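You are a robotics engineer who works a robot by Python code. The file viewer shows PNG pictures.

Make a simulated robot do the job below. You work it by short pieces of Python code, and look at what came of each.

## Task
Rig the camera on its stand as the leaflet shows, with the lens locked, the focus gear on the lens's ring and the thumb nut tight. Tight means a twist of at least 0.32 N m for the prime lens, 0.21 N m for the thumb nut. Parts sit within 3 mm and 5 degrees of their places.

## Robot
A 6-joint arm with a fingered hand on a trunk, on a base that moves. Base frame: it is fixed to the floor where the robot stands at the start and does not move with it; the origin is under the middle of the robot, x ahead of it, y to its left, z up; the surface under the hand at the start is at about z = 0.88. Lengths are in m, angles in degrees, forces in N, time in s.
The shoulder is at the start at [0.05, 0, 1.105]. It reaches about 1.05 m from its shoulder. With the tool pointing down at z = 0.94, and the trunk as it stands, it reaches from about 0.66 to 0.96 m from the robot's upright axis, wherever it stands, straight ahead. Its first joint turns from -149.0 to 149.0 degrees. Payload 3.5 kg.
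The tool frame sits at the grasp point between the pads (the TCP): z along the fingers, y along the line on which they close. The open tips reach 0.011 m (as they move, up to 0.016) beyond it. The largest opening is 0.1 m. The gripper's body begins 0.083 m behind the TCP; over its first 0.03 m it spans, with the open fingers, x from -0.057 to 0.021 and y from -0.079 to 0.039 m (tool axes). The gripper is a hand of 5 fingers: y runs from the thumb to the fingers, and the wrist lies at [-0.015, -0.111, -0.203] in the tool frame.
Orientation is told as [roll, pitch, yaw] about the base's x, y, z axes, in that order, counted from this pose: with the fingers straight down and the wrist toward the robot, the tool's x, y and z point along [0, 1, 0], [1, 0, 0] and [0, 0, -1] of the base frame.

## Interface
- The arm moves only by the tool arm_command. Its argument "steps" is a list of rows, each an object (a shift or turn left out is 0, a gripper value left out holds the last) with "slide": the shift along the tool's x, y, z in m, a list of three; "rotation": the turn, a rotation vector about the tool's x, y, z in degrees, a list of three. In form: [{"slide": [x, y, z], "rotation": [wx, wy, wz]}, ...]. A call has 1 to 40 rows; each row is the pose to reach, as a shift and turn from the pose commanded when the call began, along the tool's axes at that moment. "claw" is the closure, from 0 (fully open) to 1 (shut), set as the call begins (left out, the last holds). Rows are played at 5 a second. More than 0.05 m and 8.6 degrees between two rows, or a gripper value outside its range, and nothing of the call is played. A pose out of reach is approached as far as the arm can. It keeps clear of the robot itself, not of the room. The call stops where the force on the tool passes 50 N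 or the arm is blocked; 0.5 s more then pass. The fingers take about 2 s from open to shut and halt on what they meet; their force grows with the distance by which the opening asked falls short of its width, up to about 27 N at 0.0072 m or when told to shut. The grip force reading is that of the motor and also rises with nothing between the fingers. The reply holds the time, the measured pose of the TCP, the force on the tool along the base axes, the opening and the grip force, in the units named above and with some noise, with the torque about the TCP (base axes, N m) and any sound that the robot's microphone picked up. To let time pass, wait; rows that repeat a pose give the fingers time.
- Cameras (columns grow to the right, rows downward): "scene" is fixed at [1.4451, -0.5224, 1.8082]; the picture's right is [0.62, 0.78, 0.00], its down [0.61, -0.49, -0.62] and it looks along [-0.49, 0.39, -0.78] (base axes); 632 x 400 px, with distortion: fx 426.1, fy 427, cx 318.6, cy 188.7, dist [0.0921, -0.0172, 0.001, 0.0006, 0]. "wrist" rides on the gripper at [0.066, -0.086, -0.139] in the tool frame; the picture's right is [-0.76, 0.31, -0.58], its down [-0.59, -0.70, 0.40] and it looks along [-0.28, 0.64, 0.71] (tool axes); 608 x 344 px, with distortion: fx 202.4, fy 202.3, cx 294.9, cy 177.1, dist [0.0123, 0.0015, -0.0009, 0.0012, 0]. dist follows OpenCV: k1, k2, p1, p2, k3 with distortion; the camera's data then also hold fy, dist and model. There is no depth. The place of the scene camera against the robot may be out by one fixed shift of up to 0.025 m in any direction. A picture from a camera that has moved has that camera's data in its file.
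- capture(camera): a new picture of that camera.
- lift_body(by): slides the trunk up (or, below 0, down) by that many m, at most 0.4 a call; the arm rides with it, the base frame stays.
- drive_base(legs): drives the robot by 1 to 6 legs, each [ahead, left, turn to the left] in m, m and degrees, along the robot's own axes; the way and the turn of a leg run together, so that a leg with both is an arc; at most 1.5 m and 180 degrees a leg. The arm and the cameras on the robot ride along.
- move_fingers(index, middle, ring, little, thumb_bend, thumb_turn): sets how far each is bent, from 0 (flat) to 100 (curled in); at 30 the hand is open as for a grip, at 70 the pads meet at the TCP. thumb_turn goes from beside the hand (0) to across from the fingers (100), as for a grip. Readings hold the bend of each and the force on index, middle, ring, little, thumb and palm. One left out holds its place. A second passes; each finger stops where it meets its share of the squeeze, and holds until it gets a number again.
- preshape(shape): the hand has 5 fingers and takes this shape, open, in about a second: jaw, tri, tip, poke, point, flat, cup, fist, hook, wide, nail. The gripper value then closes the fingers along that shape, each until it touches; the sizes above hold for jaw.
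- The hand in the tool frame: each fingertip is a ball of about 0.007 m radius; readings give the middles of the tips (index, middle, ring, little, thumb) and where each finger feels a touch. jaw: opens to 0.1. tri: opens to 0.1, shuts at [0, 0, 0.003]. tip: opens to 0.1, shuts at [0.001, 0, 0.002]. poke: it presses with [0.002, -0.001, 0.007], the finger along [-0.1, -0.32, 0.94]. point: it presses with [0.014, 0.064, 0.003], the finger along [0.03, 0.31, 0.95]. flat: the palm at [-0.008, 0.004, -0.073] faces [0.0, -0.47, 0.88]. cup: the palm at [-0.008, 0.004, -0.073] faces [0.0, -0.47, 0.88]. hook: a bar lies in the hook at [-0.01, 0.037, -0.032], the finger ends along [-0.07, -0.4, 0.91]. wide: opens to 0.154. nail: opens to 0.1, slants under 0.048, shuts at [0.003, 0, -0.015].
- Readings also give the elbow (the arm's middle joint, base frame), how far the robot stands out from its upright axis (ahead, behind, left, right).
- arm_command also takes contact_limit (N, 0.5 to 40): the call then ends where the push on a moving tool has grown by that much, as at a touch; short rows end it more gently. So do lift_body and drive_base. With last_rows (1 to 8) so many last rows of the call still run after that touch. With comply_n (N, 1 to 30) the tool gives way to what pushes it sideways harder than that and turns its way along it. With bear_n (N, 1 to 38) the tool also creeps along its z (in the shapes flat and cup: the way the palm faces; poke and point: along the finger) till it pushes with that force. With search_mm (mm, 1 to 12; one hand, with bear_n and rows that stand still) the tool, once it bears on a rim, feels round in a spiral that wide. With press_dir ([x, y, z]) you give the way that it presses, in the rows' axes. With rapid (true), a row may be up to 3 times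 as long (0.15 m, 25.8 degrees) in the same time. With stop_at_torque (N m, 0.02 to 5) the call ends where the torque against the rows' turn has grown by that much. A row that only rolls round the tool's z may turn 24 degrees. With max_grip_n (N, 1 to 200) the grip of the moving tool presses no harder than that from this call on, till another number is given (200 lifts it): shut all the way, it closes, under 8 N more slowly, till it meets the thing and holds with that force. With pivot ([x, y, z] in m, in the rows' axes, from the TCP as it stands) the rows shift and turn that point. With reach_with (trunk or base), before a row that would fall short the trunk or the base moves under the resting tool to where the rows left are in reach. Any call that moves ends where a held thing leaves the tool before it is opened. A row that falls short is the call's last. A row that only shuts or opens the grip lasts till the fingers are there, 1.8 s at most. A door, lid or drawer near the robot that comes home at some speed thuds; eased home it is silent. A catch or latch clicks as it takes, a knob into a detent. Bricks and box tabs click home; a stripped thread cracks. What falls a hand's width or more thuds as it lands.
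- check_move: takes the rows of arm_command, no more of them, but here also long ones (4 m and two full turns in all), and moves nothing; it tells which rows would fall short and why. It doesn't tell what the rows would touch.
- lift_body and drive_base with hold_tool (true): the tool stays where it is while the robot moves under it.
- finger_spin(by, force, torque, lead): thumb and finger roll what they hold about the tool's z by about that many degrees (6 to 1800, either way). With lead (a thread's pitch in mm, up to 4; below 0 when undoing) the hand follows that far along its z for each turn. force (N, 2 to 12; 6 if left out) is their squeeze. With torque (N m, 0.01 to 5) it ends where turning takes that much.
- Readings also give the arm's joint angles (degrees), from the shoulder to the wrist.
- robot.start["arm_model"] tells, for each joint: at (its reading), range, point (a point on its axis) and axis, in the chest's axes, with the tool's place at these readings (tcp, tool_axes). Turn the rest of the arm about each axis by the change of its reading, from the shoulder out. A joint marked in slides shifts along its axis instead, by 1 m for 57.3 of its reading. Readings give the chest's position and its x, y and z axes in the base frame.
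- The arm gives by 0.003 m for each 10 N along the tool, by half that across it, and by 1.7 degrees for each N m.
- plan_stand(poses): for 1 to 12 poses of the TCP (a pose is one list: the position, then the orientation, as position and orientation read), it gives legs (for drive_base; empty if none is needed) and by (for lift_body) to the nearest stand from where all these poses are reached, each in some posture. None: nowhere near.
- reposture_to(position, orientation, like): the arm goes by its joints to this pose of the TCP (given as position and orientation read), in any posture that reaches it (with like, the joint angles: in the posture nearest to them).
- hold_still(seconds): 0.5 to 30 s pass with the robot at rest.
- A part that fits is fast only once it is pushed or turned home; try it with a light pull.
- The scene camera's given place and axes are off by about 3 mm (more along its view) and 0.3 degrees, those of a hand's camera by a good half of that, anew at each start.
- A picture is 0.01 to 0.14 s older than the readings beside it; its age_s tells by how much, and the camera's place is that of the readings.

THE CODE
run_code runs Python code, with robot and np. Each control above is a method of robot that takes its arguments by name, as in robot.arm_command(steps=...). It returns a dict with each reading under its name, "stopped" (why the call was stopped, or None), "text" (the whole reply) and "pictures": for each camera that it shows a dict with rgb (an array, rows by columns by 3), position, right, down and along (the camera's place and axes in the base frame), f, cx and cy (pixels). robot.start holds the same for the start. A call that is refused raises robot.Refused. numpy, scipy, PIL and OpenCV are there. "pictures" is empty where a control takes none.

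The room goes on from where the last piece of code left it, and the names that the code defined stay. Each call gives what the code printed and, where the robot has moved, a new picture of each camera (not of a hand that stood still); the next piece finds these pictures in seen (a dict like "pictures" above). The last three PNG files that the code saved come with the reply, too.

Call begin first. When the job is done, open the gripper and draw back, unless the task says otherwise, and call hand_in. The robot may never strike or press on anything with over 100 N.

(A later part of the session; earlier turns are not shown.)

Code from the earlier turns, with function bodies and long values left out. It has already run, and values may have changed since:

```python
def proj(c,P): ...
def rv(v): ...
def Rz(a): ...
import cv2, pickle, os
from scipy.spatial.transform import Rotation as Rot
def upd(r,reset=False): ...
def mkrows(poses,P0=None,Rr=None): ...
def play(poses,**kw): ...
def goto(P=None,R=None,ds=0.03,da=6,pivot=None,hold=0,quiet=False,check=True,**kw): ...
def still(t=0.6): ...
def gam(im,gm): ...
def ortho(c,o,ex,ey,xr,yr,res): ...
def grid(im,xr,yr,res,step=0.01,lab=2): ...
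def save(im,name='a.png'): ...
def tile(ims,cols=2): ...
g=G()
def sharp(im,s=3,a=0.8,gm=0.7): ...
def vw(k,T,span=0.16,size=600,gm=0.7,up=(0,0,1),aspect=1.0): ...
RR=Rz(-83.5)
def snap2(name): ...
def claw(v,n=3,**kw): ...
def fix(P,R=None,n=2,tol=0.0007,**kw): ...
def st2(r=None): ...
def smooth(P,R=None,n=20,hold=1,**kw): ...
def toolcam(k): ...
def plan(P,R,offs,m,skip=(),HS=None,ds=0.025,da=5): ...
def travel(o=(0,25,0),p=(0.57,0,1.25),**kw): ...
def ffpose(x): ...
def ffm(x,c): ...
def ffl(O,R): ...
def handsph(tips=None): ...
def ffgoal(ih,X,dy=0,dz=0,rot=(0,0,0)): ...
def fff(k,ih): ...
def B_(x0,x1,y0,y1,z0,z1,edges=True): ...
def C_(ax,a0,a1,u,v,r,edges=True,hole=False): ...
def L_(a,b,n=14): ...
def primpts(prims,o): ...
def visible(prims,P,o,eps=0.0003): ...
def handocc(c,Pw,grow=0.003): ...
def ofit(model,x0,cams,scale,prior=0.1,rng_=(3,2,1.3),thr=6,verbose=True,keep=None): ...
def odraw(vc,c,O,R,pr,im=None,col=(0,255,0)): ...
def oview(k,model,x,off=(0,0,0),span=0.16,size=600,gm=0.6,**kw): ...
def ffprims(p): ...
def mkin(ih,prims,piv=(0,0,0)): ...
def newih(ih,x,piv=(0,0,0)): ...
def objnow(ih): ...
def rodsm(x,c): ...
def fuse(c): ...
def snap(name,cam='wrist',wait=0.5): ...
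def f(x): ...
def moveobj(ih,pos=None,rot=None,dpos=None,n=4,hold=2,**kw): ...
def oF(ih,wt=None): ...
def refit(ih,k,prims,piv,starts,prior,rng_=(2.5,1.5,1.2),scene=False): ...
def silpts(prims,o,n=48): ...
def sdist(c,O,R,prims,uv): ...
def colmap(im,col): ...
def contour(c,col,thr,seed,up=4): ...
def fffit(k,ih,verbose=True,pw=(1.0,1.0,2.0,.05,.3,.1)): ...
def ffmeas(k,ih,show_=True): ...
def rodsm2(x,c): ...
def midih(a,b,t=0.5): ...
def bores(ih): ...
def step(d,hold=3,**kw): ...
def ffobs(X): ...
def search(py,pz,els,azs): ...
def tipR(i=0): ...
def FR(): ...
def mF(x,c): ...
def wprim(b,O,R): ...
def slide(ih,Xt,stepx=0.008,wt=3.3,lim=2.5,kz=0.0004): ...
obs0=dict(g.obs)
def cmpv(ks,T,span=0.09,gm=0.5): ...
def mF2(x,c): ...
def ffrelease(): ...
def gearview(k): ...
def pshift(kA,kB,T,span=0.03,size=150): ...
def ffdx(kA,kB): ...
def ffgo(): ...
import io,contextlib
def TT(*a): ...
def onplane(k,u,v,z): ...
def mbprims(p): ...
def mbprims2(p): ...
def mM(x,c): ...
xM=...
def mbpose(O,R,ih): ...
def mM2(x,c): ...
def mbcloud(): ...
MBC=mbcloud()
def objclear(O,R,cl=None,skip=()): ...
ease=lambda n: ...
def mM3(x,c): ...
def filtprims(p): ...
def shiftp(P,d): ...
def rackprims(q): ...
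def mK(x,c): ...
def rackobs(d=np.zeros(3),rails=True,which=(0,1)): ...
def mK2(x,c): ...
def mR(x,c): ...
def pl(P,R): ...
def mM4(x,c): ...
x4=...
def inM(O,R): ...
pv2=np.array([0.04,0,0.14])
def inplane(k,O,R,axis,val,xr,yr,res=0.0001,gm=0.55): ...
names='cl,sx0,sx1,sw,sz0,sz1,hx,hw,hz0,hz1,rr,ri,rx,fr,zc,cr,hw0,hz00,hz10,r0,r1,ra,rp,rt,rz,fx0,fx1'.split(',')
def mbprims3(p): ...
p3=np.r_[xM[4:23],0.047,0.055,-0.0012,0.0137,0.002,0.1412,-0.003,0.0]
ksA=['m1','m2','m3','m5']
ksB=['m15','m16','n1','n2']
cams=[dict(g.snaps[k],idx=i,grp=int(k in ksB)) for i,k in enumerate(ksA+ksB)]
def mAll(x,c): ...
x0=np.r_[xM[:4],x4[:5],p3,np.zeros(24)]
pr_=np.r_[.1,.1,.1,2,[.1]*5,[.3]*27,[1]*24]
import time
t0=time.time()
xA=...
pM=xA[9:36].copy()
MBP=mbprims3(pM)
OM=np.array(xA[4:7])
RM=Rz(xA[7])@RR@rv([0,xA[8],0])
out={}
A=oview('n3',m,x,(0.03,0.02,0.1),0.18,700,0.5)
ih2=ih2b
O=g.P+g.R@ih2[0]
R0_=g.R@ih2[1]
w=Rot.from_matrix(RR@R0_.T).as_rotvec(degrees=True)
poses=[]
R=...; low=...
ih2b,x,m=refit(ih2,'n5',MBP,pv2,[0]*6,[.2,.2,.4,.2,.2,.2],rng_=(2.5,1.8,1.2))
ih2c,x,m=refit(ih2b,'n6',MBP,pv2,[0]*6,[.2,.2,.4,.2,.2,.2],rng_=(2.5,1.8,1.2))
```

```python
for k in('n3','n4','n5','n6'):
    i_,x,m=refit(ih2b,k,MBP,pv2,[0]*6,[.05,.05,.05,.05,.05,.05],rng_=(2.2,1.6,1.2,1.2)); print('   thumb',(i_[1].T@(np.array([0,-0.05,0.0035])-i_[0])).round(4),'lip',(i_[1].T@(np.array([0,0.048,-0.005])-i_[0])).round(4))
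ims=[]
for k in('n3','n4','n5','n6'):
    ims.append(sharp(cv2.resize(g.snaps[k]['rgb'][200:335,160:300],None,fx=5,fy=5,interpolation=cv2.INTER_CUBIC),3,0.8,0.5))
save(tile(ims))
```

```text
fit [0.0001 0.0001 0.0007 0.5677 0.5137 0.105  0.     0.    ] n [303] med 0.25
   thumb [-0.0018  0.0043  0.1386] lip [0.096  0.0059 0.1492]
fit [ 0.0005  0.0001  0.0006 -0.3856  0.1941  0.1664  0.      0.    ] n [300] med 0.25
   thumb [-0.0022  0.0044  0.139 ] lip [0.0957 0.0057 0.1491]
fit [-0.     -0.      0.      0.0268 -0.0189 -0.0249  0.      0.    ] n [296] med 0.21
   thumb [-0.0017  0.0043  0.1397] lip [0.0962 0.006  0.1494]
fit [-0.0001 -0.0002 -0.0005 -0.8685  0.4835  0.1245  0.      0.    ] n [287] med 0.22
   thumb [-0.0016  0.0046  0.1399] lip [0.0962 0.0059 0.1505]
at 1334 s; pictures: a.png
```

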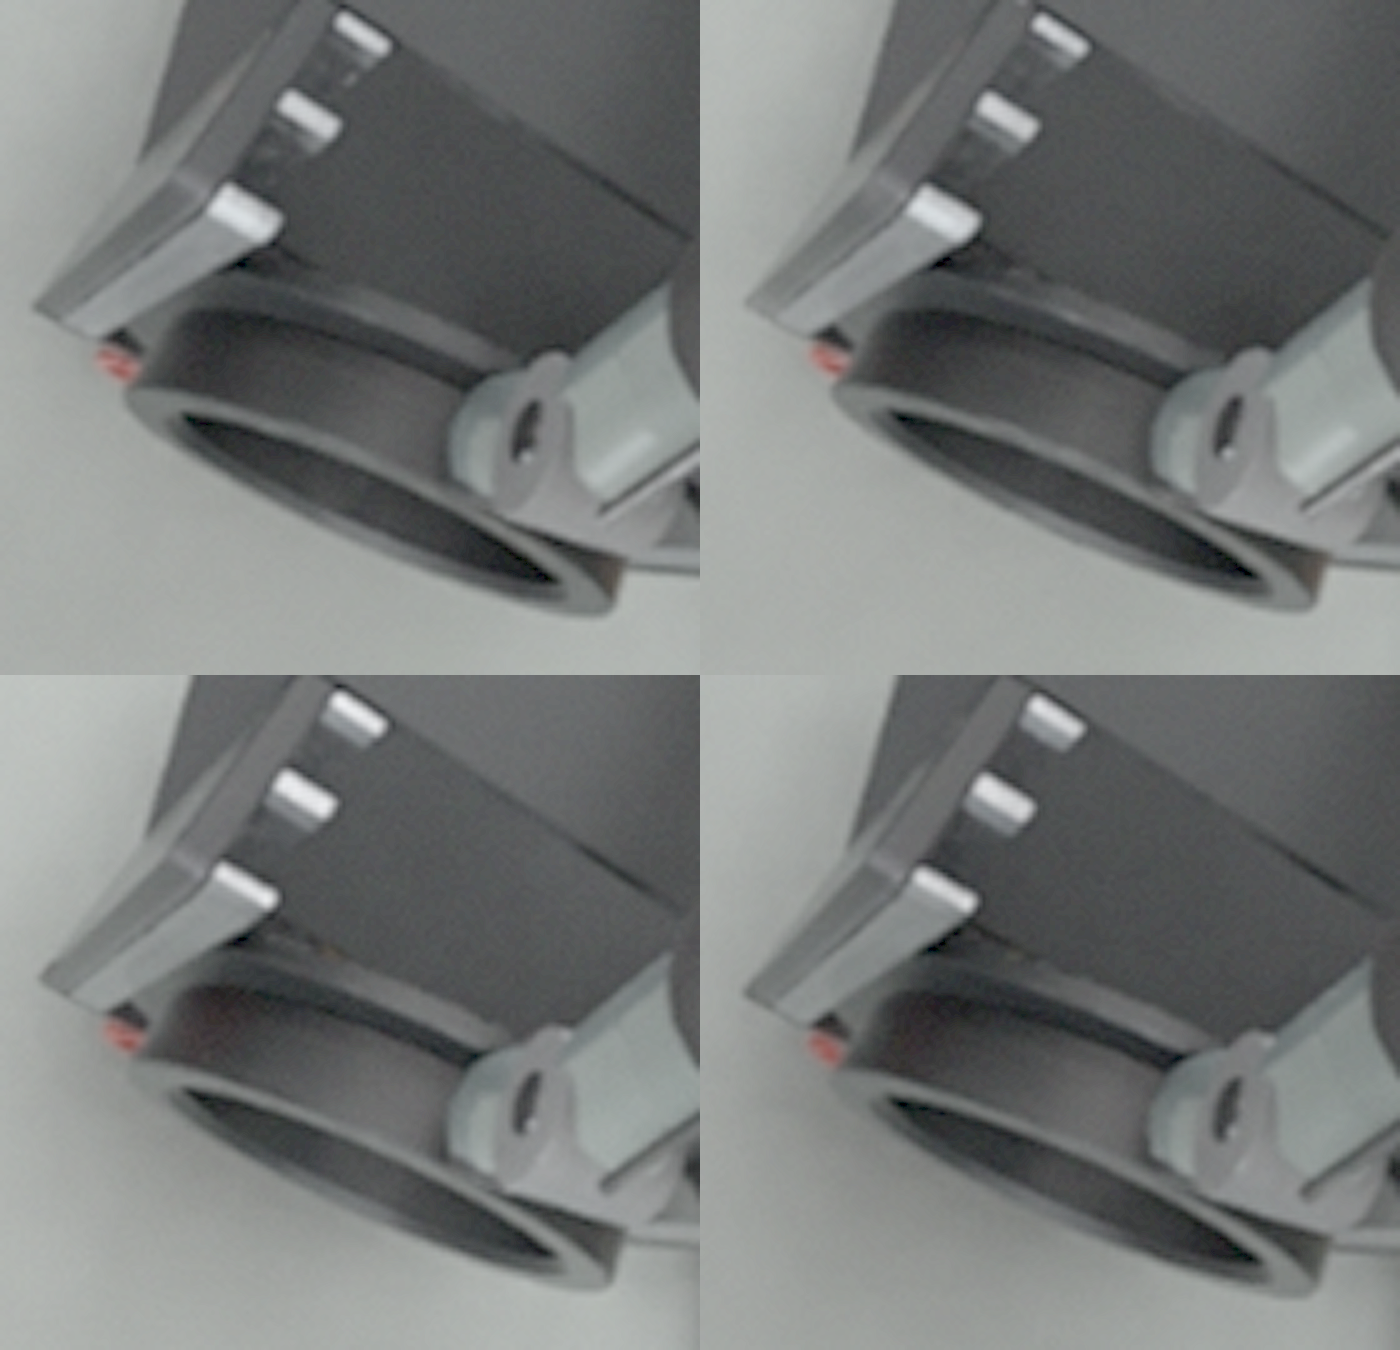

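```python
ih2=ih2c
step([0,0,-0.002],hold=0)
def logc(tag,n=4,dt=0.8):
    ks=[]
    for i in range(n):
        r=still(dt); k='%s_%d'%(tag,i); snap(k,wait=0); ks.append(k); print(r['t'],r['finger forces'][:5],np.array(r['fingertips'])[[0,1,2,4]].round(4).tolist(),r['mean force'][2])
    return ks
claw(1.0,1,max_grip_n=11); ks1=logc('c11')
for k in ks1:
    i_,x,m=refit(ih2,k,MBP,pv2,[0]*6,[.05]*6,rng_=(2.2,1.6,1.2,1.2))
```

```text
1335.9 [4.9, 4.1, 1.1, 0.0, 9.8] [[0.0065, 0.0555, -0.0004], [-0.0112, 0.0506, 0.0053], [-0.0278, 0.0542, 0.001], [-0.0004, -0.0561, 0.0022]] -3.42
1336.7 [4.5, 4.5, 1.6, 0.1, 10.4] [[0.0057, 0.0534, 0.0006], [-0.0112, 0.0507, 0.0042], [-0.0284, 0.0525, 0.001], [-0.0004, -0.0561, 0.0022]] -3.34
1337.5 [4.5, 4.5, 1.7, 0.0, 10.3] [[0.0057, 0.0534, 0.0006], [-0.0112, 0.0507, 0.0042], [-0.0284, 0.0525, 0.001], [-0.0004, -0.0561, 0.0022]] -3.43
1338.3 [4.9, 4.1, 1.4, 0.0, 10.2] [[0.006, 0.0547, 0.0006], [-0.0118, 0.0513, 0.0042], [-0.0268, 0.0526, 0.0016], [-0.0004, -0.0561, 0.0022]] -3.72
fit [ 0.0002  0.0003  0.0002  0.4429 -0.0439 -0.0064  0.      0.    ] n [283] med 0.19
fit [-0.      0.0003  0.0002  0.2978 -0.0965 -0.2772  0.      0.    ] n [291] med 0.21
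fit [ 0.      0.0003 -0.      0.1882 -0.0156 -0.3026  0.      0.    ] n [287] med 0.21
fit [ 0.0001  0.0003 -0.0002  0.0563  0.2238 -0.3195  0.      0.    ] n [297] med 0.21
at 1338 s; pictures: scene, wrist
```

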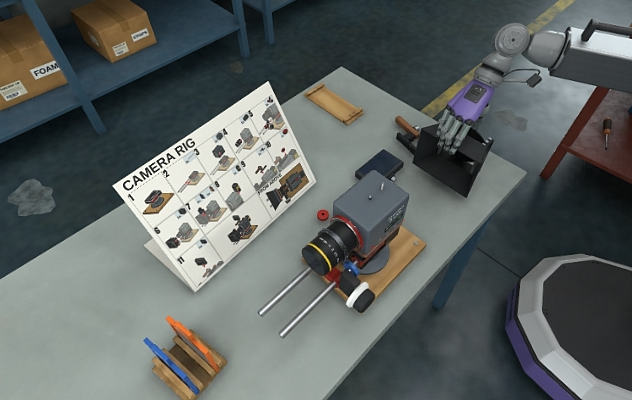

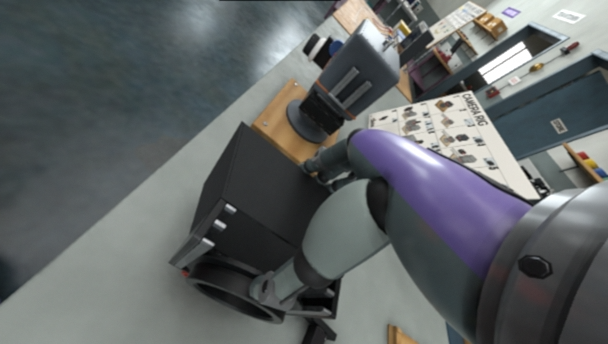

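```python
claw(0.40,2,max_grip_n=200); st2(); ks2=logc('cp',4,0.8)
for k in ks2:
    i_,x,m=refit(ih2,k,MBP,pv2,[0]*6,[.05]*6,rng_=(2.2,1.6,1.2,1.2))
print(g.r['touch'])
```

```text
1338.8 [1.0652 0.2197 1.0385] [-0.01, 0.08, -3.35] [-0.08, -0.03, 0.0] [7.8, 6.5, 2.5, 0.1, 16.5, 0.0] [-0.0062, -0.0034, -0.0077, None, 0.0043]
1339.6 [9.1, 8.0, 3.3, 0.1, 19.9] [[0.0062, 0.0541, 0.0002], [-0.0131, 0.0495, 0.0042], [-0.0281, 0.0525, 0.0015], [0.0005, -0.0553, 0.0047]] -3.36
1340.4 [9.1, 7.6, 3.3, 0.0, 19.6] [[0.0062, 0.0541, 0.0002], [-0.0131, 0.0495, 0.0042], [-0.0281, 0.0525, 0.0015], [0.0005, -0.0553, 0.0047]] -3.73
1341.2 [10.5, 8.6, 4.1, 0.0, 22.8] [[0.0072, 0.0545, -0.0001], [-0.0114, 0.0498, 0.0043], [-0.0267, 0.0535, 0.0002], [0.0005, -0.0553, 0.0047]] -3.3
1342.0 [10.2, 8.4, 4.5, 0.0, 23.0] [[0.0072, 0.0545, -0.0001], [-0.0114, 0.0498, 0.0043], [-0.0279, 0.0522, 0.0005], [0.0005, -0.0553, 0.0047]] -3.54
fit [ 0.0005  0.0001 -0.0005 -0.8953 -0.0798 -1.0012  0.      0.    ] n [300] med 0.25
fit [ 0.0004  0.0001 -0.0003 -0.7991 -0.2271 -1.0392  0.      0.    ] n [305] med 0.26
fit [ 0.0005  0.0001  0.0001 -0.927  -0.5101 -0.4031  0.      0.    ] n [291] med 0.22
fit [ 0.0004  0.      0.     -1.1711 -0.4336 -0.5919  0.      0.    ] n [300] med 0.25
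[[0.0061, 0.0475, -0.0074], [-0.0117, 0.0471, -0.0028], [-0.0269, 0.0469, -0.0079], None, [-0.001, -0.0498, 0.0039]]
at 1342 s; pictures: scene, wrist
```

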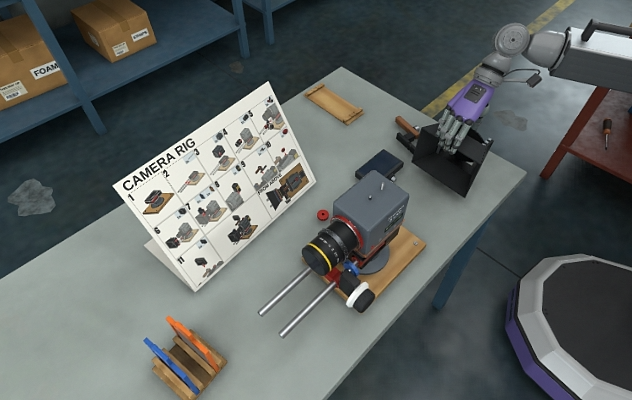

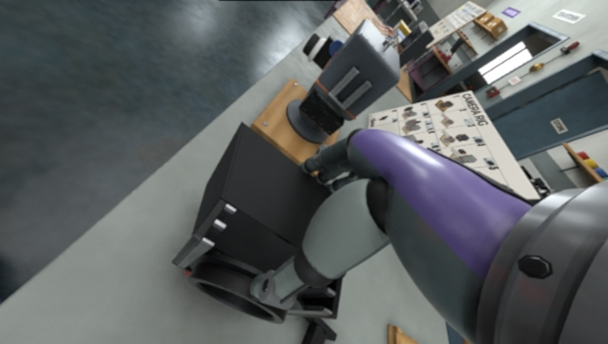

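```python
ks3=logc('cq',4,1.5)
def thz(i_): return (i_[1].T@(np.array([0,-0.05,0.0035])-i_[0])).round(4),(i_[1].T@(np.array([0,0.048,-0.005])-i_[0])).round(4)
for k in [ks1[0],ks1[-1],ks2[0],ks2[-1]]+ks3:
    with contextlib.redirect_stdout(io.StringIO()): i_,x,m=refit(ih2,k,MBP,pv2,[0]*6,[.05]*6,rng_=(2.2,1.6,1.2,1.2))
    print(k,thz(i_),x[3:6].round(2))
```

```text
1343.5 [9.6, 8.2, 4.6, 0.1, 22.3] [[0.0063, 0.0533, 0.0001], [-0.012, 0.0493, 0.0034], [-0.0287, 0.0524, 0.0004], [0.0005, -0.0553, 0.0047]] -3.55
1345.0 [6.9, 7.1, 3.9, 0.0, 17.7] [[0.0063, 0.0533, 0.0001], [-0.0111, 0.0501, 0.0041], [-0.0287, 0.0524, 0.0004], [0.0005, -0.0553, 0.0047]] -3.37
1346.5 [6.3, 7.6, 4.0, 0.1, 17.7] [[0.0063, 0.0533, 0.0001], [-0.0108, 0.0494, 0.0045], [-0.0281, 0.0532, 0.0011], [-0.0012, -0.0547, 0.0025]] -3.34
1348.0 [7.8, 7.1, 3.9, 0.0, 18.5] [[0.0059, 0.0534, 0.0009], [-0.0108, 0.0494, 0.0045], [-0.0267, 0.0517, 0.0015], [-0.0004, -0.0548, 0.0028]] -3.59
c11_0 (array([-0.0018,  0.0044,  0.1398]), array([0.096 , 0.0057, 0.1503])) [ 0.44 -0.04 -0.01]
c11_3 (array([-0.0018,  0.0041,  0.1401]), array([0.0959, 0.0059, 0.151 ])) [ 0.06  0.22 -0.32]
cp_0 (array([-0.0022,  0.0038,  0.1406]), array([0.0956, 0.0065, 0.1511])) [-0.9  -0.08 -1.  ]
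cp_3 (array([-0.0021,  0.0042,  0.1404]), array([0.0957, 0.0062, 0.1503])) [-1.17 -0.43 -0.59]
cq_0 (array([-0.0022,  0.0038,  0.1406]), array([0.0956, 0.0066, 0.1508])) [-0.82 -0.24 -1.  ]
cq_1 (array([-0.0022,  0.0041,  0.1407]), array([0.0956, 0.0065, 0.151 ])) [-1.16 -0.14 -0.81]
cq_2 (array([-0.002 ,  0.0044,  0.1407]), array([0.0957, 0.0063, 0.1514])) [-1.36  0.05 -0.54]
cq_3 (array([-0.0018,  0.0042,  0.141 ]), array([0.0959, 0.0064, 0.1515])) [-1.93 -0.03 -0.75]
at 1348 s; pictures: scene, wrist
```

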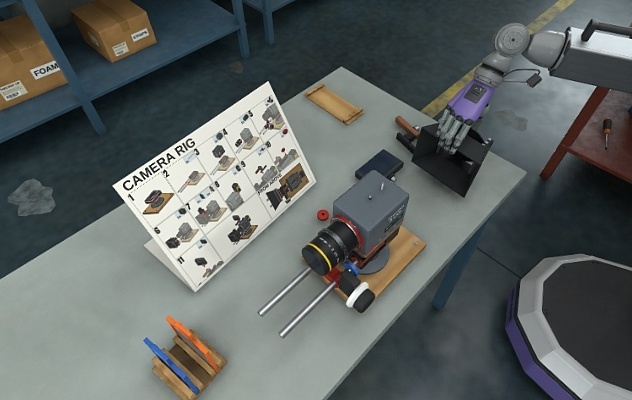

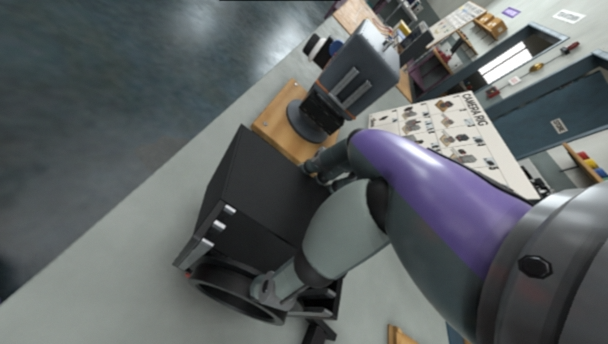

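```python
ih2=i_; O=g.P+g.R@ih2[0]; R0_=g.R@ih2[1]; Rd=RR@rv([0,24.2,0]); w=Rot.from_matrix(Rd@R0_.T).as_rotvec(degrees=True); poses=[]
for t in ease(10):
    R=rv(w*t)@R0_; low=(MBC@R.T)[:,2].min(); poses.append(mbpose(np.array([O[0],O[1]+0.05*t,0.8835-low]),R,ih2))
print(robot.check_move(steps=mkrows(poses))['text'][:30])
play(poses+[poses[-1]]); st2()
for i in range(6):
    F=step([0,0,-0.0012],hold=1); st2()
    if F[2]>-1.0: break
Olast=g.P+g.R@ih2[0]
claw(0.26,5); st2(); snap2('n7')
x4b=ofit(mM4,np.r_[Olast[:2],0.9003,0,24.2],[g.snaps['n7'],g.snaps['n7s']],np.r_[.001,.001,.001,.5,.5],prior=np.r_[.1,.1,2,.1,2],rng_=(3,2,1.5,1.2),thr=4)
save(tile([oview(k,mM4,x4b,(0.03,0,0.09),0.24,700,0.5) for k in('n7','n7s')]))
```

```text
every row is in reach
fingerti
1351.1 [1.0667 0.2131 1.019 ] [-0.5, -1.4, 1.8] [0.02, 0.03, -0.01] [0.3, 0.0, 0.0, 0.1, 0.8, 0.1] [None, None, None, None, 0.0087]
1352.0 [1.0663 0.2148 1.0183] [-0.4, -0.4, 2.9] [0.16, 0.02, 0.02] [0.1, 0.0, 0.0, 0.0, 2.7, 0.0] [None, None, None, None, 0.0091]
1353.5 [1.0652 0.2141 1.0167] [-0.03, -0.39, 0.43] [0.02, -0.01, 0.02] [0.2, 0.0, 0.1, 0.0, 0.0, 0.0] []
fit [ 1.0468  0.3172  0.8979  0.5905 24.1418] n [115, 139] med 0.33
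at 1354 s; pictures: scene, wrist, a.png
```

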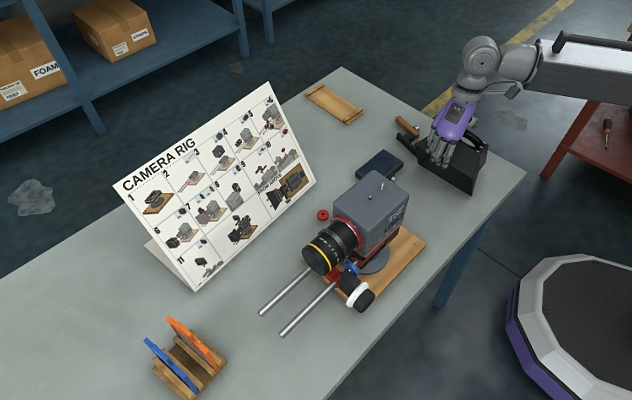

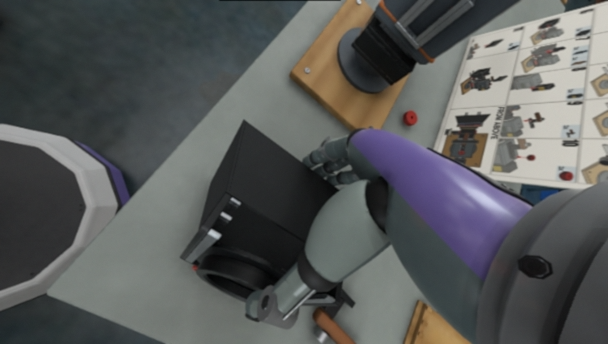

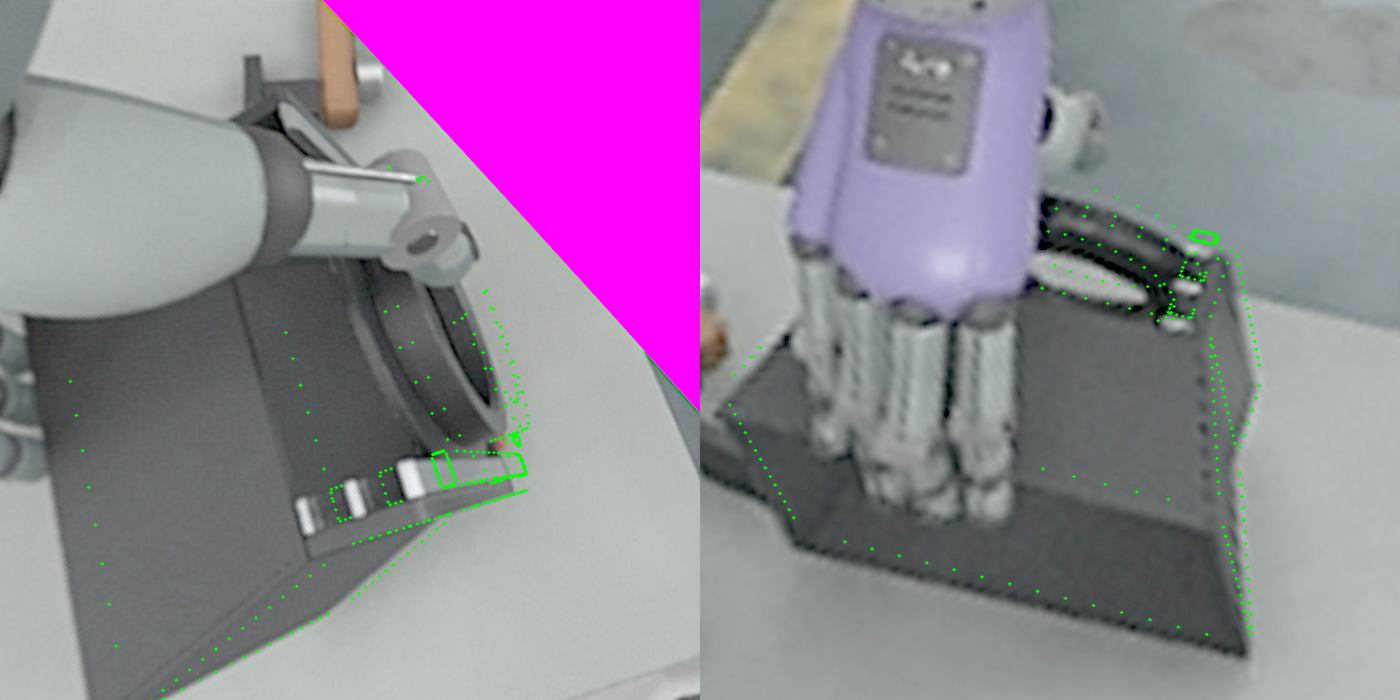

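```python
goto(g.cP-g.cR[:,2]*0.05,ds=0.012,quiet=True); snap2('n8')
x4b=ofit(mM4,np.r_[1.047,0.308,0.9003,0,24.2],[g.snaps['n8'],g.snaps['n7'],g.snaps['n8s']],np.r_[.001,.001,.001,.5,.5],prior=np.r_[.05,.05,2,.1,2],rng_=(4,3,2,1.5,1.2),thr=4)
A=oview('n8',mM4,x4b,(0.03,0,0.09),0.24,600,0.5)
upd(robot.preshape(shape='tri')); claw(0.33,5); snap('t33'); print(g.r['fingertips'],g.r['gripper_width'])
tc=toolcam('t33')
def toolplane(tc,xv,yr,zr,res=0.00015):
    im=sharp(ortho(tc,np.array([xv,0,0]),[0,1,0],[0,0,-1],yr,zr,res),3,0.8,0.6); return grid(im,yr,zr,res,0.005,2)
save(tile([A,toolplane(tc,0.0,(-0.075,0.015),(-0.015,0.075)),toolplane(tc,0.009,(-0.015,0.075),(-0.015,0.075)),toolplane(tc,0.010,(-0.075,0.015),(-0.015,0.075))]))
```

```text
fit [ 1.0472  0.3088  0.9005  1.465  24.5418] n [283, 264, 212] med 0.24
[[0.0086, 0.0403, 0.0035], [-0.0089, 0.0414, 0.0037], [-0.0233, -0.017, -0.0407], [-0.034, -0.0152, -0.0482], [-0.0006, -0.0406, 0.0033]] 0.0662
at 1359 s; pictures: scene, wrist, a.png
```

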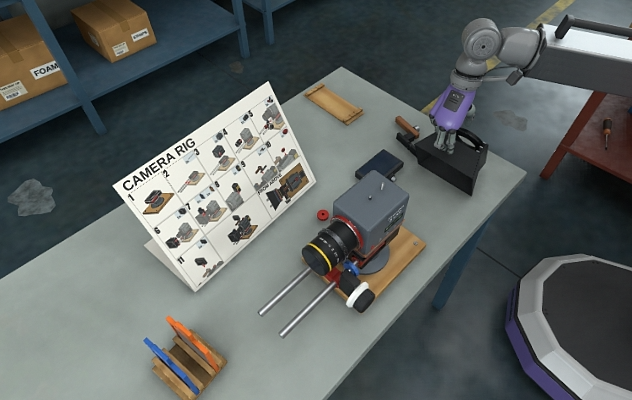

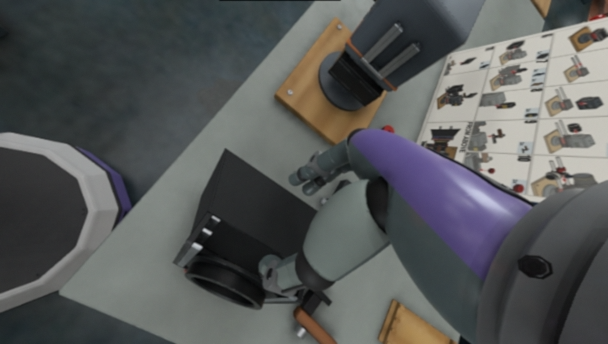

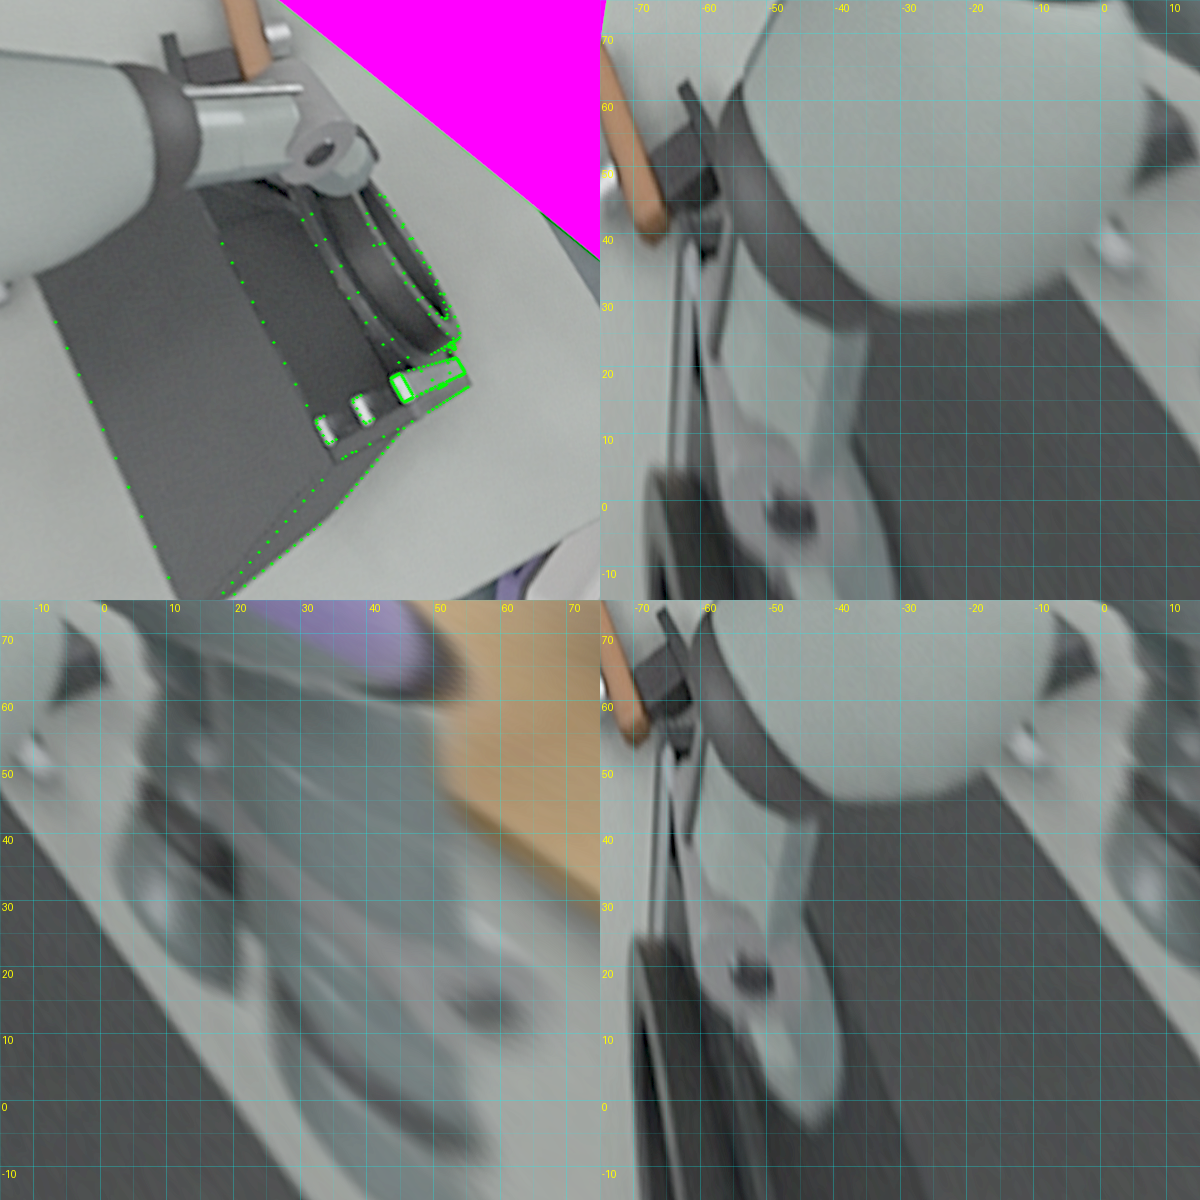

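```python
OM,RM,_=mM4(x4b,None)
Rt3=rv([0,-9.7,0])@np.c_[[0,1.,0],[1.,0,0],[0,0,-1.]]
pt3=np.array([0.061,0,0.146])+Rt3@[0,0,0.009-0.0033]; Rg=RM@Rt3; Pg=OM+RM@pt3
claw(0.255,3); print(g.r['gripper_width'])
goto(Pg-Rg[:,2]*0.035,Rg,quiet=True); fix(Pg-Rg[:,2]*0.035,Rg); snap('n9')
x4c=ofit(mM4,x4b,[g.snaps['n9']],np.r_[.001,.001,.001,.5,.5],prior=np.r_[.1,.1,2,.5,2],rng_=(2.5,1.5,1.2),thr=4)
x4b=(x4b+x4c)/2; OM,RM,_=mM4(x4b,None); Pg=OM+RM@pt3
goto(Pg-Rg[:,2]*0.018,Rg,ds=0.008,quiet=True); fix(Pg-Rg[:,2]*0.018,Rg); inM(OM,RM)
r=goto(g.cP+Rg[:,2]*0.018,ds=0.003,contact_limit=1.5,hold=1); st2(); inM(OM,RM); snap('n10')
save(oview('n10',mM4,x4b,(0.03,0.02,0.11),0.18,800,0.5))
```

```text
0.0725
fit [ 1.0483  0.3079  0.9003  1.4323 24.4311] n [337] med 0.25
tips [[0.1015, 0.0081, 0.1633], [0.1019, -0.0104, 0.1625], [0.0349, -0.0247, 0.1956], [0.0354, -0.0354, 0.2033], [0.0143, -0.0006, 0.148]]
touch []
t 1365.8 P [1.0625, 0.1967, 1.0031] o [0.1, 14.8, -82.0] F [-0.2, 0.3, 0.2] T [0.03, 0.0, 0.03] w 0.0731 gf 0.1 stop: None
   > joints allow a turn about the tool's z of: [160.0, -10.0]
1365.8 [1.0625 0.1967 1.0031] [-0.2, 0.3, 0.2] [0.03, 0.0, 0.03] [0.0, 0.0, 0.1, 0.0, 0.0, 0.0] []
tips [[0.103, 0.0085, 0.1451], [0.1034, -0.01, 0.1443], [0.0364, -0.0242, 0.1774], [0.0369, -0.0349, 0.185], [0.0158, -0.0002, 0.1297]]
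touch []
at 1366 s; pictures: scene, wrist, a.png
```

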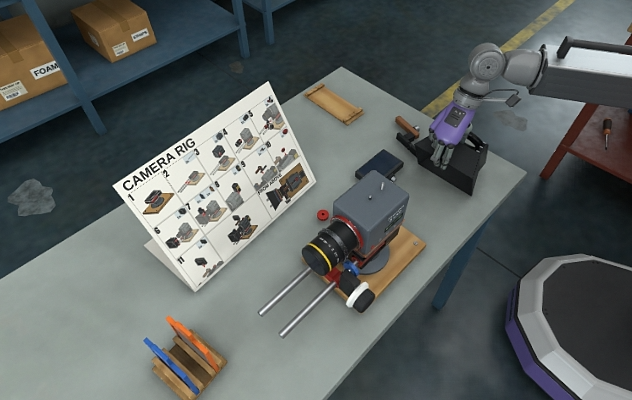

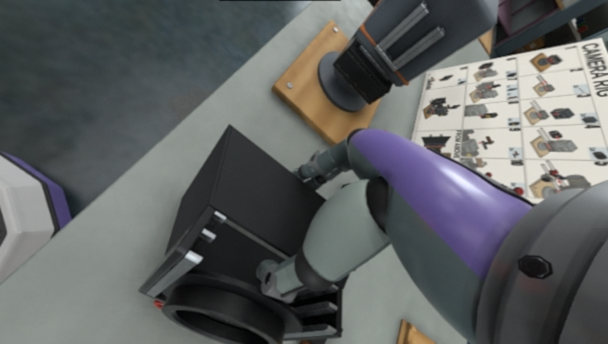

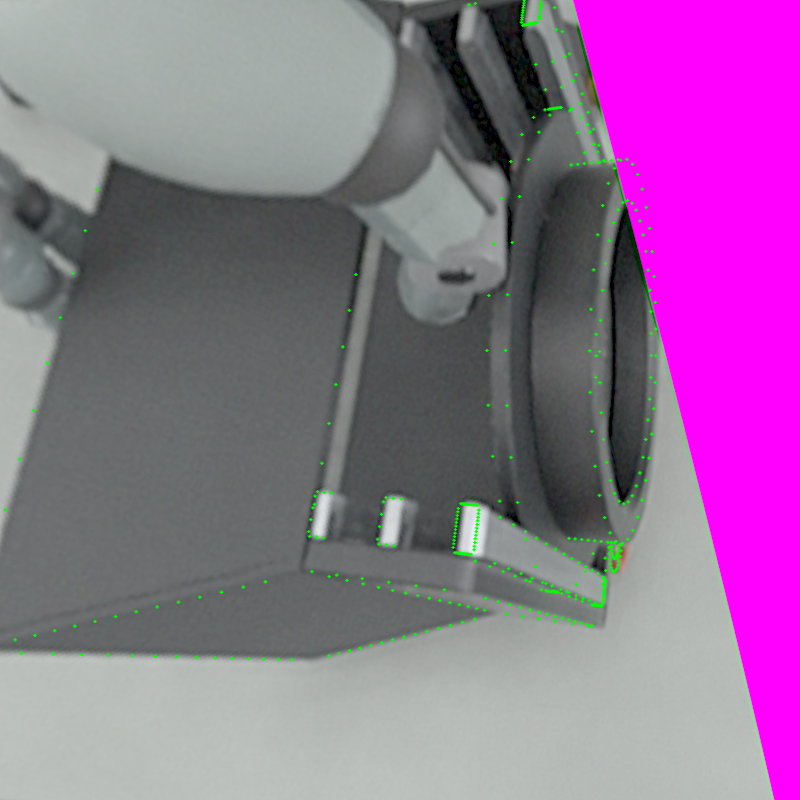

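```python
goto(g.cP+RM@[0.001,0.0007,-0.001],quiet=True,hold=1)
claw(1.0,8,max_grip_n=12); st2(); snap('n11'); inM(OM,RM); print(g.r['gripper_width'])
ih3=(g.R.T@(OM-g.P),g.R.T@RM); pv3=np.array([0.06,0,0.146])
ih3,x,m=refit(ih3,'n11',MBP,pv3,[0]*6,[.1,.1,.2,.1,.1,.1],rng_=(3,2,1.5,1.2))
for i in range(4):
    smooth(g.cP+[0,0,0.002],n=2,hold=1); st2()
snap('n12'); ih3,x,m=refit(ih3,'n12',MBP,pv3,[0]*6,[.05]*6,rng_=(3,2,1.5,1.2)); inM(g.P+g.R@ih3[0],g.R@ih3[1])
save(oview('n12',m,x,(0.03,0.02,0.11),0.18,800,0.5))
```

```text
1370.2 [1.064  0.1959 1.0013] [0.0, -0.26, -0.07] [-0.2, -0.11, -0.01] [7.1, 6.2, 0.0, 0.1, 12.1, 0.0] [-0.0069, -0.0041, None, None, -0.0068]
tips [[0.1005, 0.0082, 0.142], [0.0948, -0.0093, 0.1415], [0.0316, -0.023, 0.19], [0.0342, -0.0324, 0.1975], [0.0278, 0.0003, 0.1299]]
touch [[0.0925, 0.0095, 0.1517], [0.0927, -0.0087, 0.149], None, None, [0.0263, -0.0007, 0.1407]]
0.0595
fit [ 0.0018 -0.0003 -0.0038 -0.426   1.424  -0.0788  0.      0.    ] n [252] med 0.24
1371.5 [1.0642 0.195  1.0039] [0.4, -0.8, -2.5] [-0.18, -0.05, 0.01] [6.2, 6.0, 0.0, 0.1, 11.5, 0.0] [-0.0063, -0.0048, None, None, -0.0071]
1372.2 [1.0641 0.196  1.0051] [0.0, 0.2, -3.5] [-0.21, -0.03, 0.01] [6.3, 5.8, 0.0, 0.0, 11.8, 0.0] [-0.0071, -0.0049, None, None, -0.0057]
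1373.0 [1.0651 0.1942 1.0075] [-0.1, 0.3, -3.8] [-0.21, -0.04, 0.01] [6.2, 5.8, 0.1, 0.1, 11.7, 0.0] [-0.0071, -0.0061, None, None, -0.0061]
1374.2 [1.062  0.1935 1.0113] [-0.9, -0.8, -3.6] [-0.25, -0.02, 0.02] [6.3, 5.8, 0.1, 0.0, 11.7, 0.0] [-0.007, -0.006, None, None, -0.0062]
fit [ 0.0003  0.0016 -0.0004 -1.7786 -0.6874  0.2612  0.      0.    ] n [141] med 0.15
tips [[0.0984, 0.0072, 0.1475], [0.0928, -0.01, 0.1462], [0.0289, -0.0261, 0.1929], [0.0313, -0.0358, 0.2001], [0.0265, -0.0006, 0.1343]]
touch [[0.0907, 0.0069, 0.1572], [0.0896, -0.0108, 0.1549], None, None, [0.0245, -0.0013, 0.1425]]
at 1375 s; pictures: scene, wrist, a.png
```

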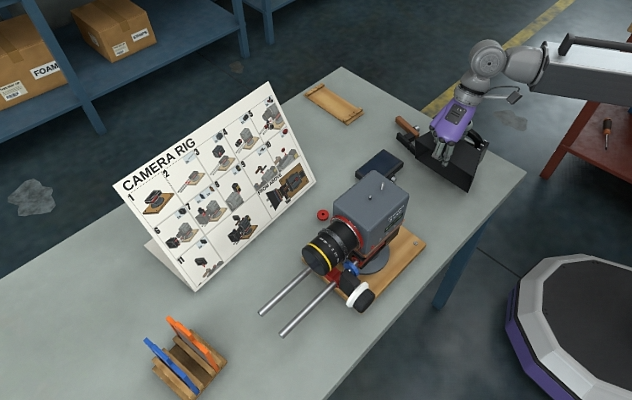

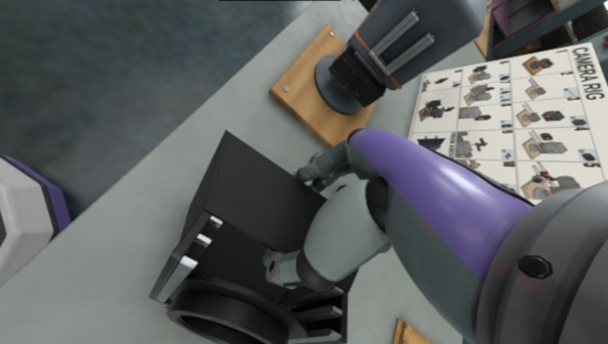

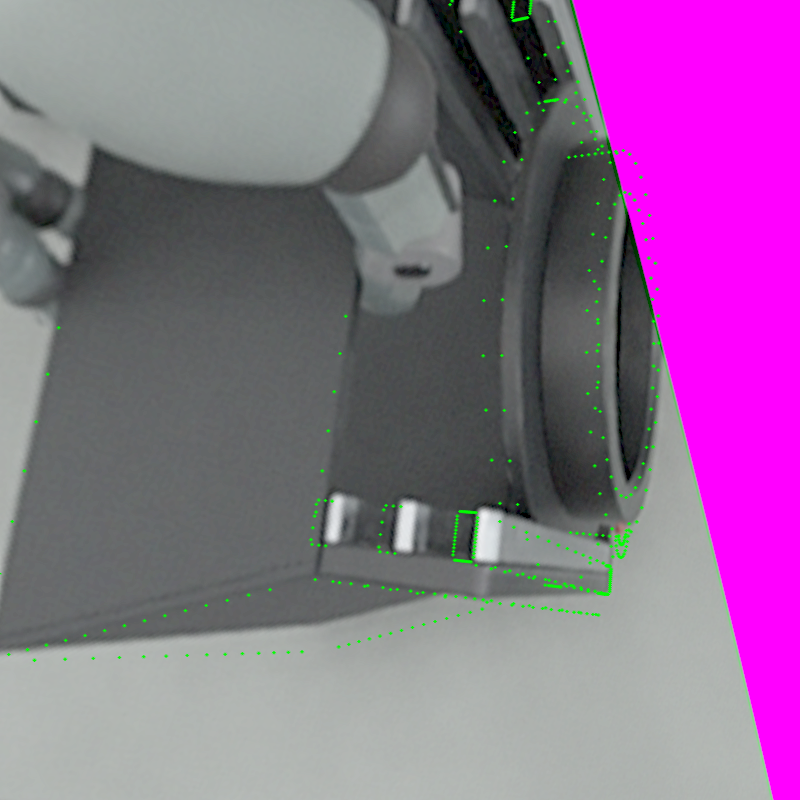

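```python
src=r'''
def coarse(model,x0,c,sig,N=400,it=7,blur=(1.6,0.8),seed=0,cap=18):
    """random search for the pose whose edges lie best on the picture's edges"""
    x0=np.array(x0,float); sig=np.array(sig,float); rng=np.random.default_rng(seed)
    O,R,pr=model(x0,c); o=R.T@(c['position']-O); P,T=primpts(pr,o); Pw=O+P@R.T; v=visible(pr,P,o)&~handocc(c,Pw)&((Pw-c['position'])@c['along']>0.02); P=P[v];T=T[v]
    uv=proj(c,O+P@R.T); tg=proj(c,O+(P+T*0.0005)@R.T)-uv; L=np.linalg.norm(tg,axis=1); nr=np.c_[-tg[:,1],tg[:,0]]/(L[:,None]+1e-9)
    from scipy.spatial import cKDTree
    wt=1/np.array([len(q) for q in cKDTree(uv).query_ball_point(uv,3.0)])
    im=gam(c['rgb'],0.6).astype(np.float32); mu=x0.copy(); s=sig.copy(); act=sig>0; Cv=np.diag(sig[act]**2)
    for i in range(it):
        b=cv2.GaussianBlur(im,(0,0),blur[0]+(blur[1]-blur[0])*i/(it-1)); gx=cv2.Sobel(b,cv2.CV_32F,1,0)/8; gy=cv2.Sobel(b,cv2.CV_32F,0,1)/8
        X=np.tile(mu,(N,1)); X[1:,act]=rng.multivariate_normal(mu[act],Cv,N-1); U=[]
        for x in X:
            O,R,_=model(x,c); U.append(proj(c,O+P@R.T))
        U=np.array(U,np.float32); a=cv2.remap(gx,U[...,0],U[...,1],cv2.INTER_LINEAR)*nr[None,:,0,None]+cv2.remap(gy,U[...,0],U[...,1],cv2.INTER_LINEAR)*nr[None,:,1,None]
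        sc=(np.minimum(np.sqrt((a*a).mean(-1)),cap)*wt).sum(1)/wt.sum(); j=np.argsort(-sc)[:max(12,N//16)]
        mu=X[j[:6]].mean(0); Cv=np.cov(X[j][:,act].T)*0.9+Cv*0.08
    return mu,sc[j[0]]
def track(ih,k,prims,piv,sig=(.002,.002,.002,3,2,2),prior=(.1,.1,.1,.05,.05,.05),seeds=2,verbose=True):
    c=g.snaps[k]; m=mkin(ih,prims,piv); b=max((coarse(m,np.zeros(6),c,sig,seed=s) for s in range(seeds)),key=lambda a:a[1])
    x=ofit(m,b[0],[c],[.001]*3+[1]*3,prior=np.array(prior),rng_=(1.8,1.3,1.1),verbose=False)
    if verbose: print(k,'moved',(x[:3]*1e3).round(1),x[3:].round(1),'score',round(float(b[1]),2))
    return newih(ih,x,piv),x,m
'''
open('lib11.py','w').write(src); exec(src)
c=g.snaps['n11']; ih30=(c['tR'].T@(OM-c['tP']),c['tR'].T@RM)
t0=time.time(); i11,x,m=track(ih30,'n11',MBP,pv3); A=oview('n11',m,x,(0.03,0.02,0.11),0.18,700,0.5)
i12,x,m=track(newih(i11,np.array([0,0,0,-3,0,0.]),pv3),'n12',MBP,pv3); print(time.time()-t0)
inM(g.P+g.R@i12[0],g.R@i12[1]); print(objnow(i12))
save(tile([A,oview('n12',m,x,(0.03,0.02,0.11),0.18,700,0.5)]))
```

```text
n11 moved [-2.3  0.1 -0.9] [-0.5 -0.6 -0.1] score 9.77
n12 moved [0.2 0.  0.3] [-1.7 -0.9 -0.6] score 10.12
9.85353398323059
tips [[0.1024, 0.0093, 0.1427], [0.097, -0.0078, 0.1407], [0.0352, -0.0274, 0.189], [0.0381, -0.0375, 0.1956], [0.0302, 0.0009, 0.1318]]
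touch [[0.0951, 0.0084, 0.1526], [0.0941, -0.0092, 0.1495], None, None, [0.0285, -0.0003, 0.1401]]
(array([-0.4267, -0.0146,  0.908 ]), array([-5.5006, 22.8801,  1.8871]))
at 1375 s; pictures: a.png
```

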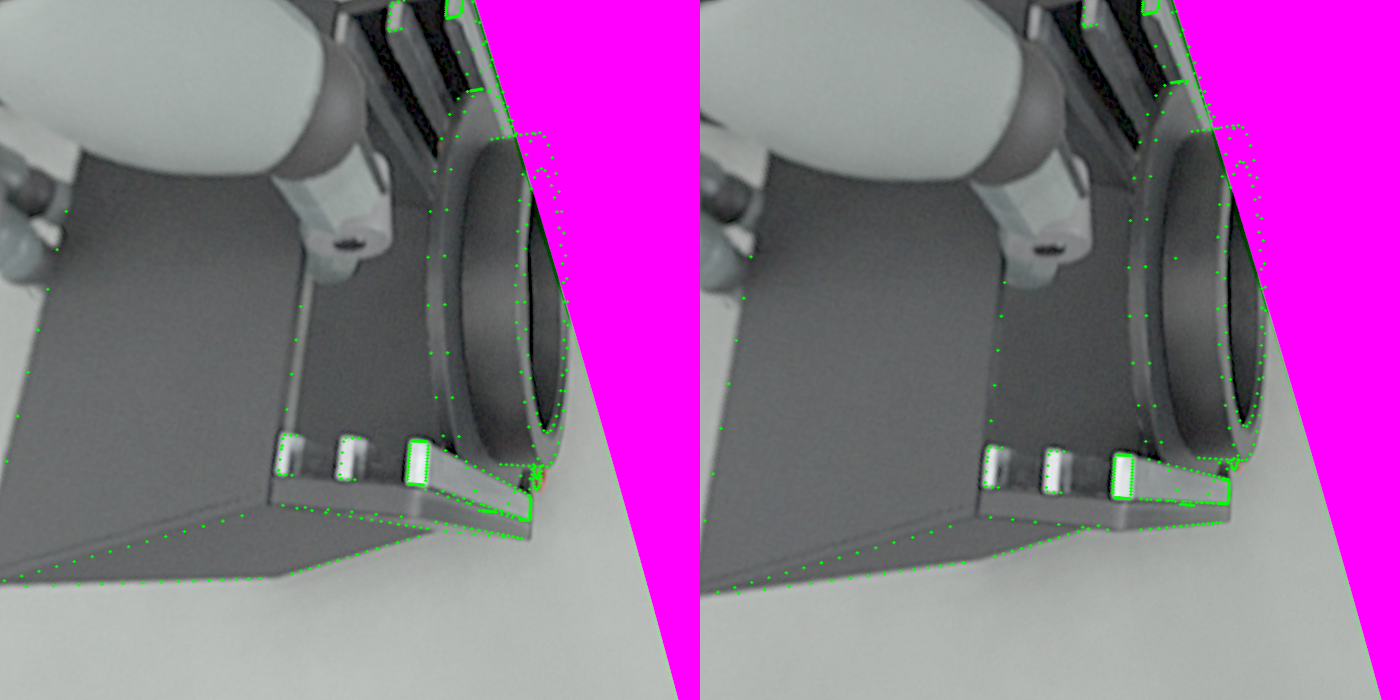

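```python
ih3=i12; O=g.P+g.R@ih3[0]; R0_=g.R@ih3[1]; w=Rot.from_matrix(RR@rv([-2,0,0])@R0_.T).as_rotvec(degrees=True); poses=[]
for t in ease(12):
    R=rv(w*t)@R0_; low=(MBC@R.T)[:,2].min(); poses.append(mbpose(np.array([O[0],O[1]-0.05*t,0.890-low]),R,ih3))
print(robot.check_move(steps=mkrows(poses))['text'][:60])
play(poses+[poses[-1]]); st2()
ks4=logc('cr',5,2.0)
for k in ks4:
    ih3,x,m=track(ih3,k,MBP,pv3,seeds=1); print('    ',(ih3[0]*1e3).round(1))
inM(g.P+g.R@ih3[0],g.R@ih3[1]); oF(ih3)
```

```text
every row is in reach
fingertips at the last pose, as now be
1377.6 [1.0468 0.1932 1.0442] [0.6, 0.9, -2.1] [-0.1, -0.04, 0.03] [5.0, 5.5, 0.0, 0.1, 11.1, 0.0] [-0.0073, -0.006, None, None, -0.0073]
1379.6 [5.0, 5.7, 0.1, 0.0, 11.0] [[0.0085, 0.039, 0.0034], [-0.0089, 0.0328, 0.004], [-0.0231, -0.0205, -0.0554], [0.0, -0.034, 0.0027]] -3.25
1381.6 [5.1, 5.5, 0.1, 0.1, 11.0] [[0.0085, 0.039, 0.0034], [-0.0089, 0.0328, 0.004], [-0.0231, -0.0205, -0.0554], [0.0, -0.034, 0.0027]] -3.45
1383.6 [5.2, 5.6, 0.0, 0.0, 11.0] [[0.0085, 0.039, 0.0034], [-0.0089, 0.0328, 0.004], [-0.0231, -0.0205, -0.0554], [0.0, -0.034, 0.0027]] -3.58
1385.6 [5.1, 5.5, 0.0, 0.0, 11.0] [[0.0085, 0.039, 0.0034], [-0.0089, 0.0328, 0.004], [-0.0231, -0.0205, -0.0554], [0.0, -0.034, 0.0027]] -3.79
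1387.6 [5.1, 5.5, 0.1, 0.0, 11.0] [[0.0085, 0.039, 0.0034], [-0.0089, 0.0328, 0.004], [-0.0231, -0.0205, -0.0554], [0.0, -0.034, 0.0027]] -3.64
cr_0 moved [0.3 0.1 0.4] [-2.1  1.1 -0.6] score 9.89
     [-17.  -85.5 125.6]
cr_1 moved [ 0.   0.  -0.1] [-0.2  0.  -0. ] score 10.02
     [-17.4 -85.5 125.6]
cr_2 moved [-0.  0.  0.] [-0. -0. -0.] score 9.84
     [-17.4 -85.5 125.6]
cr_3 moved [-0.1 -0.   0.1] [-0. -0. -0.] score 9.77
     [-17.4 -85.5 125.5]
cr_4 moved [ 0.   0.  -0.1] [-0.  0. -0.] score 10.07
     [-17.5 -85.5 125.5]
tips [[0.102, 0.0098, 0.1435], [0.0964, -0.0074, 0.1396], [0.0344, -0.0296, 0.1869], [0.0373, -0.0398, 0.1931], [0.0301, 0.001, 0.1309]]
touch [[0.0943, 0.0086, 0.1525], [0.0938, -0.0091, 0.1491], None, None, [0.0291, -0.0001, 0.1407]]
obj [-0.3804 -0.0253  0.9062] [-4.3  0.9 -0.9] F [-0.   0.2 -3.6] T [-0.02  0.11  0.  ] fing 21.7
at 1388 s; pictures: scene, wrist
```

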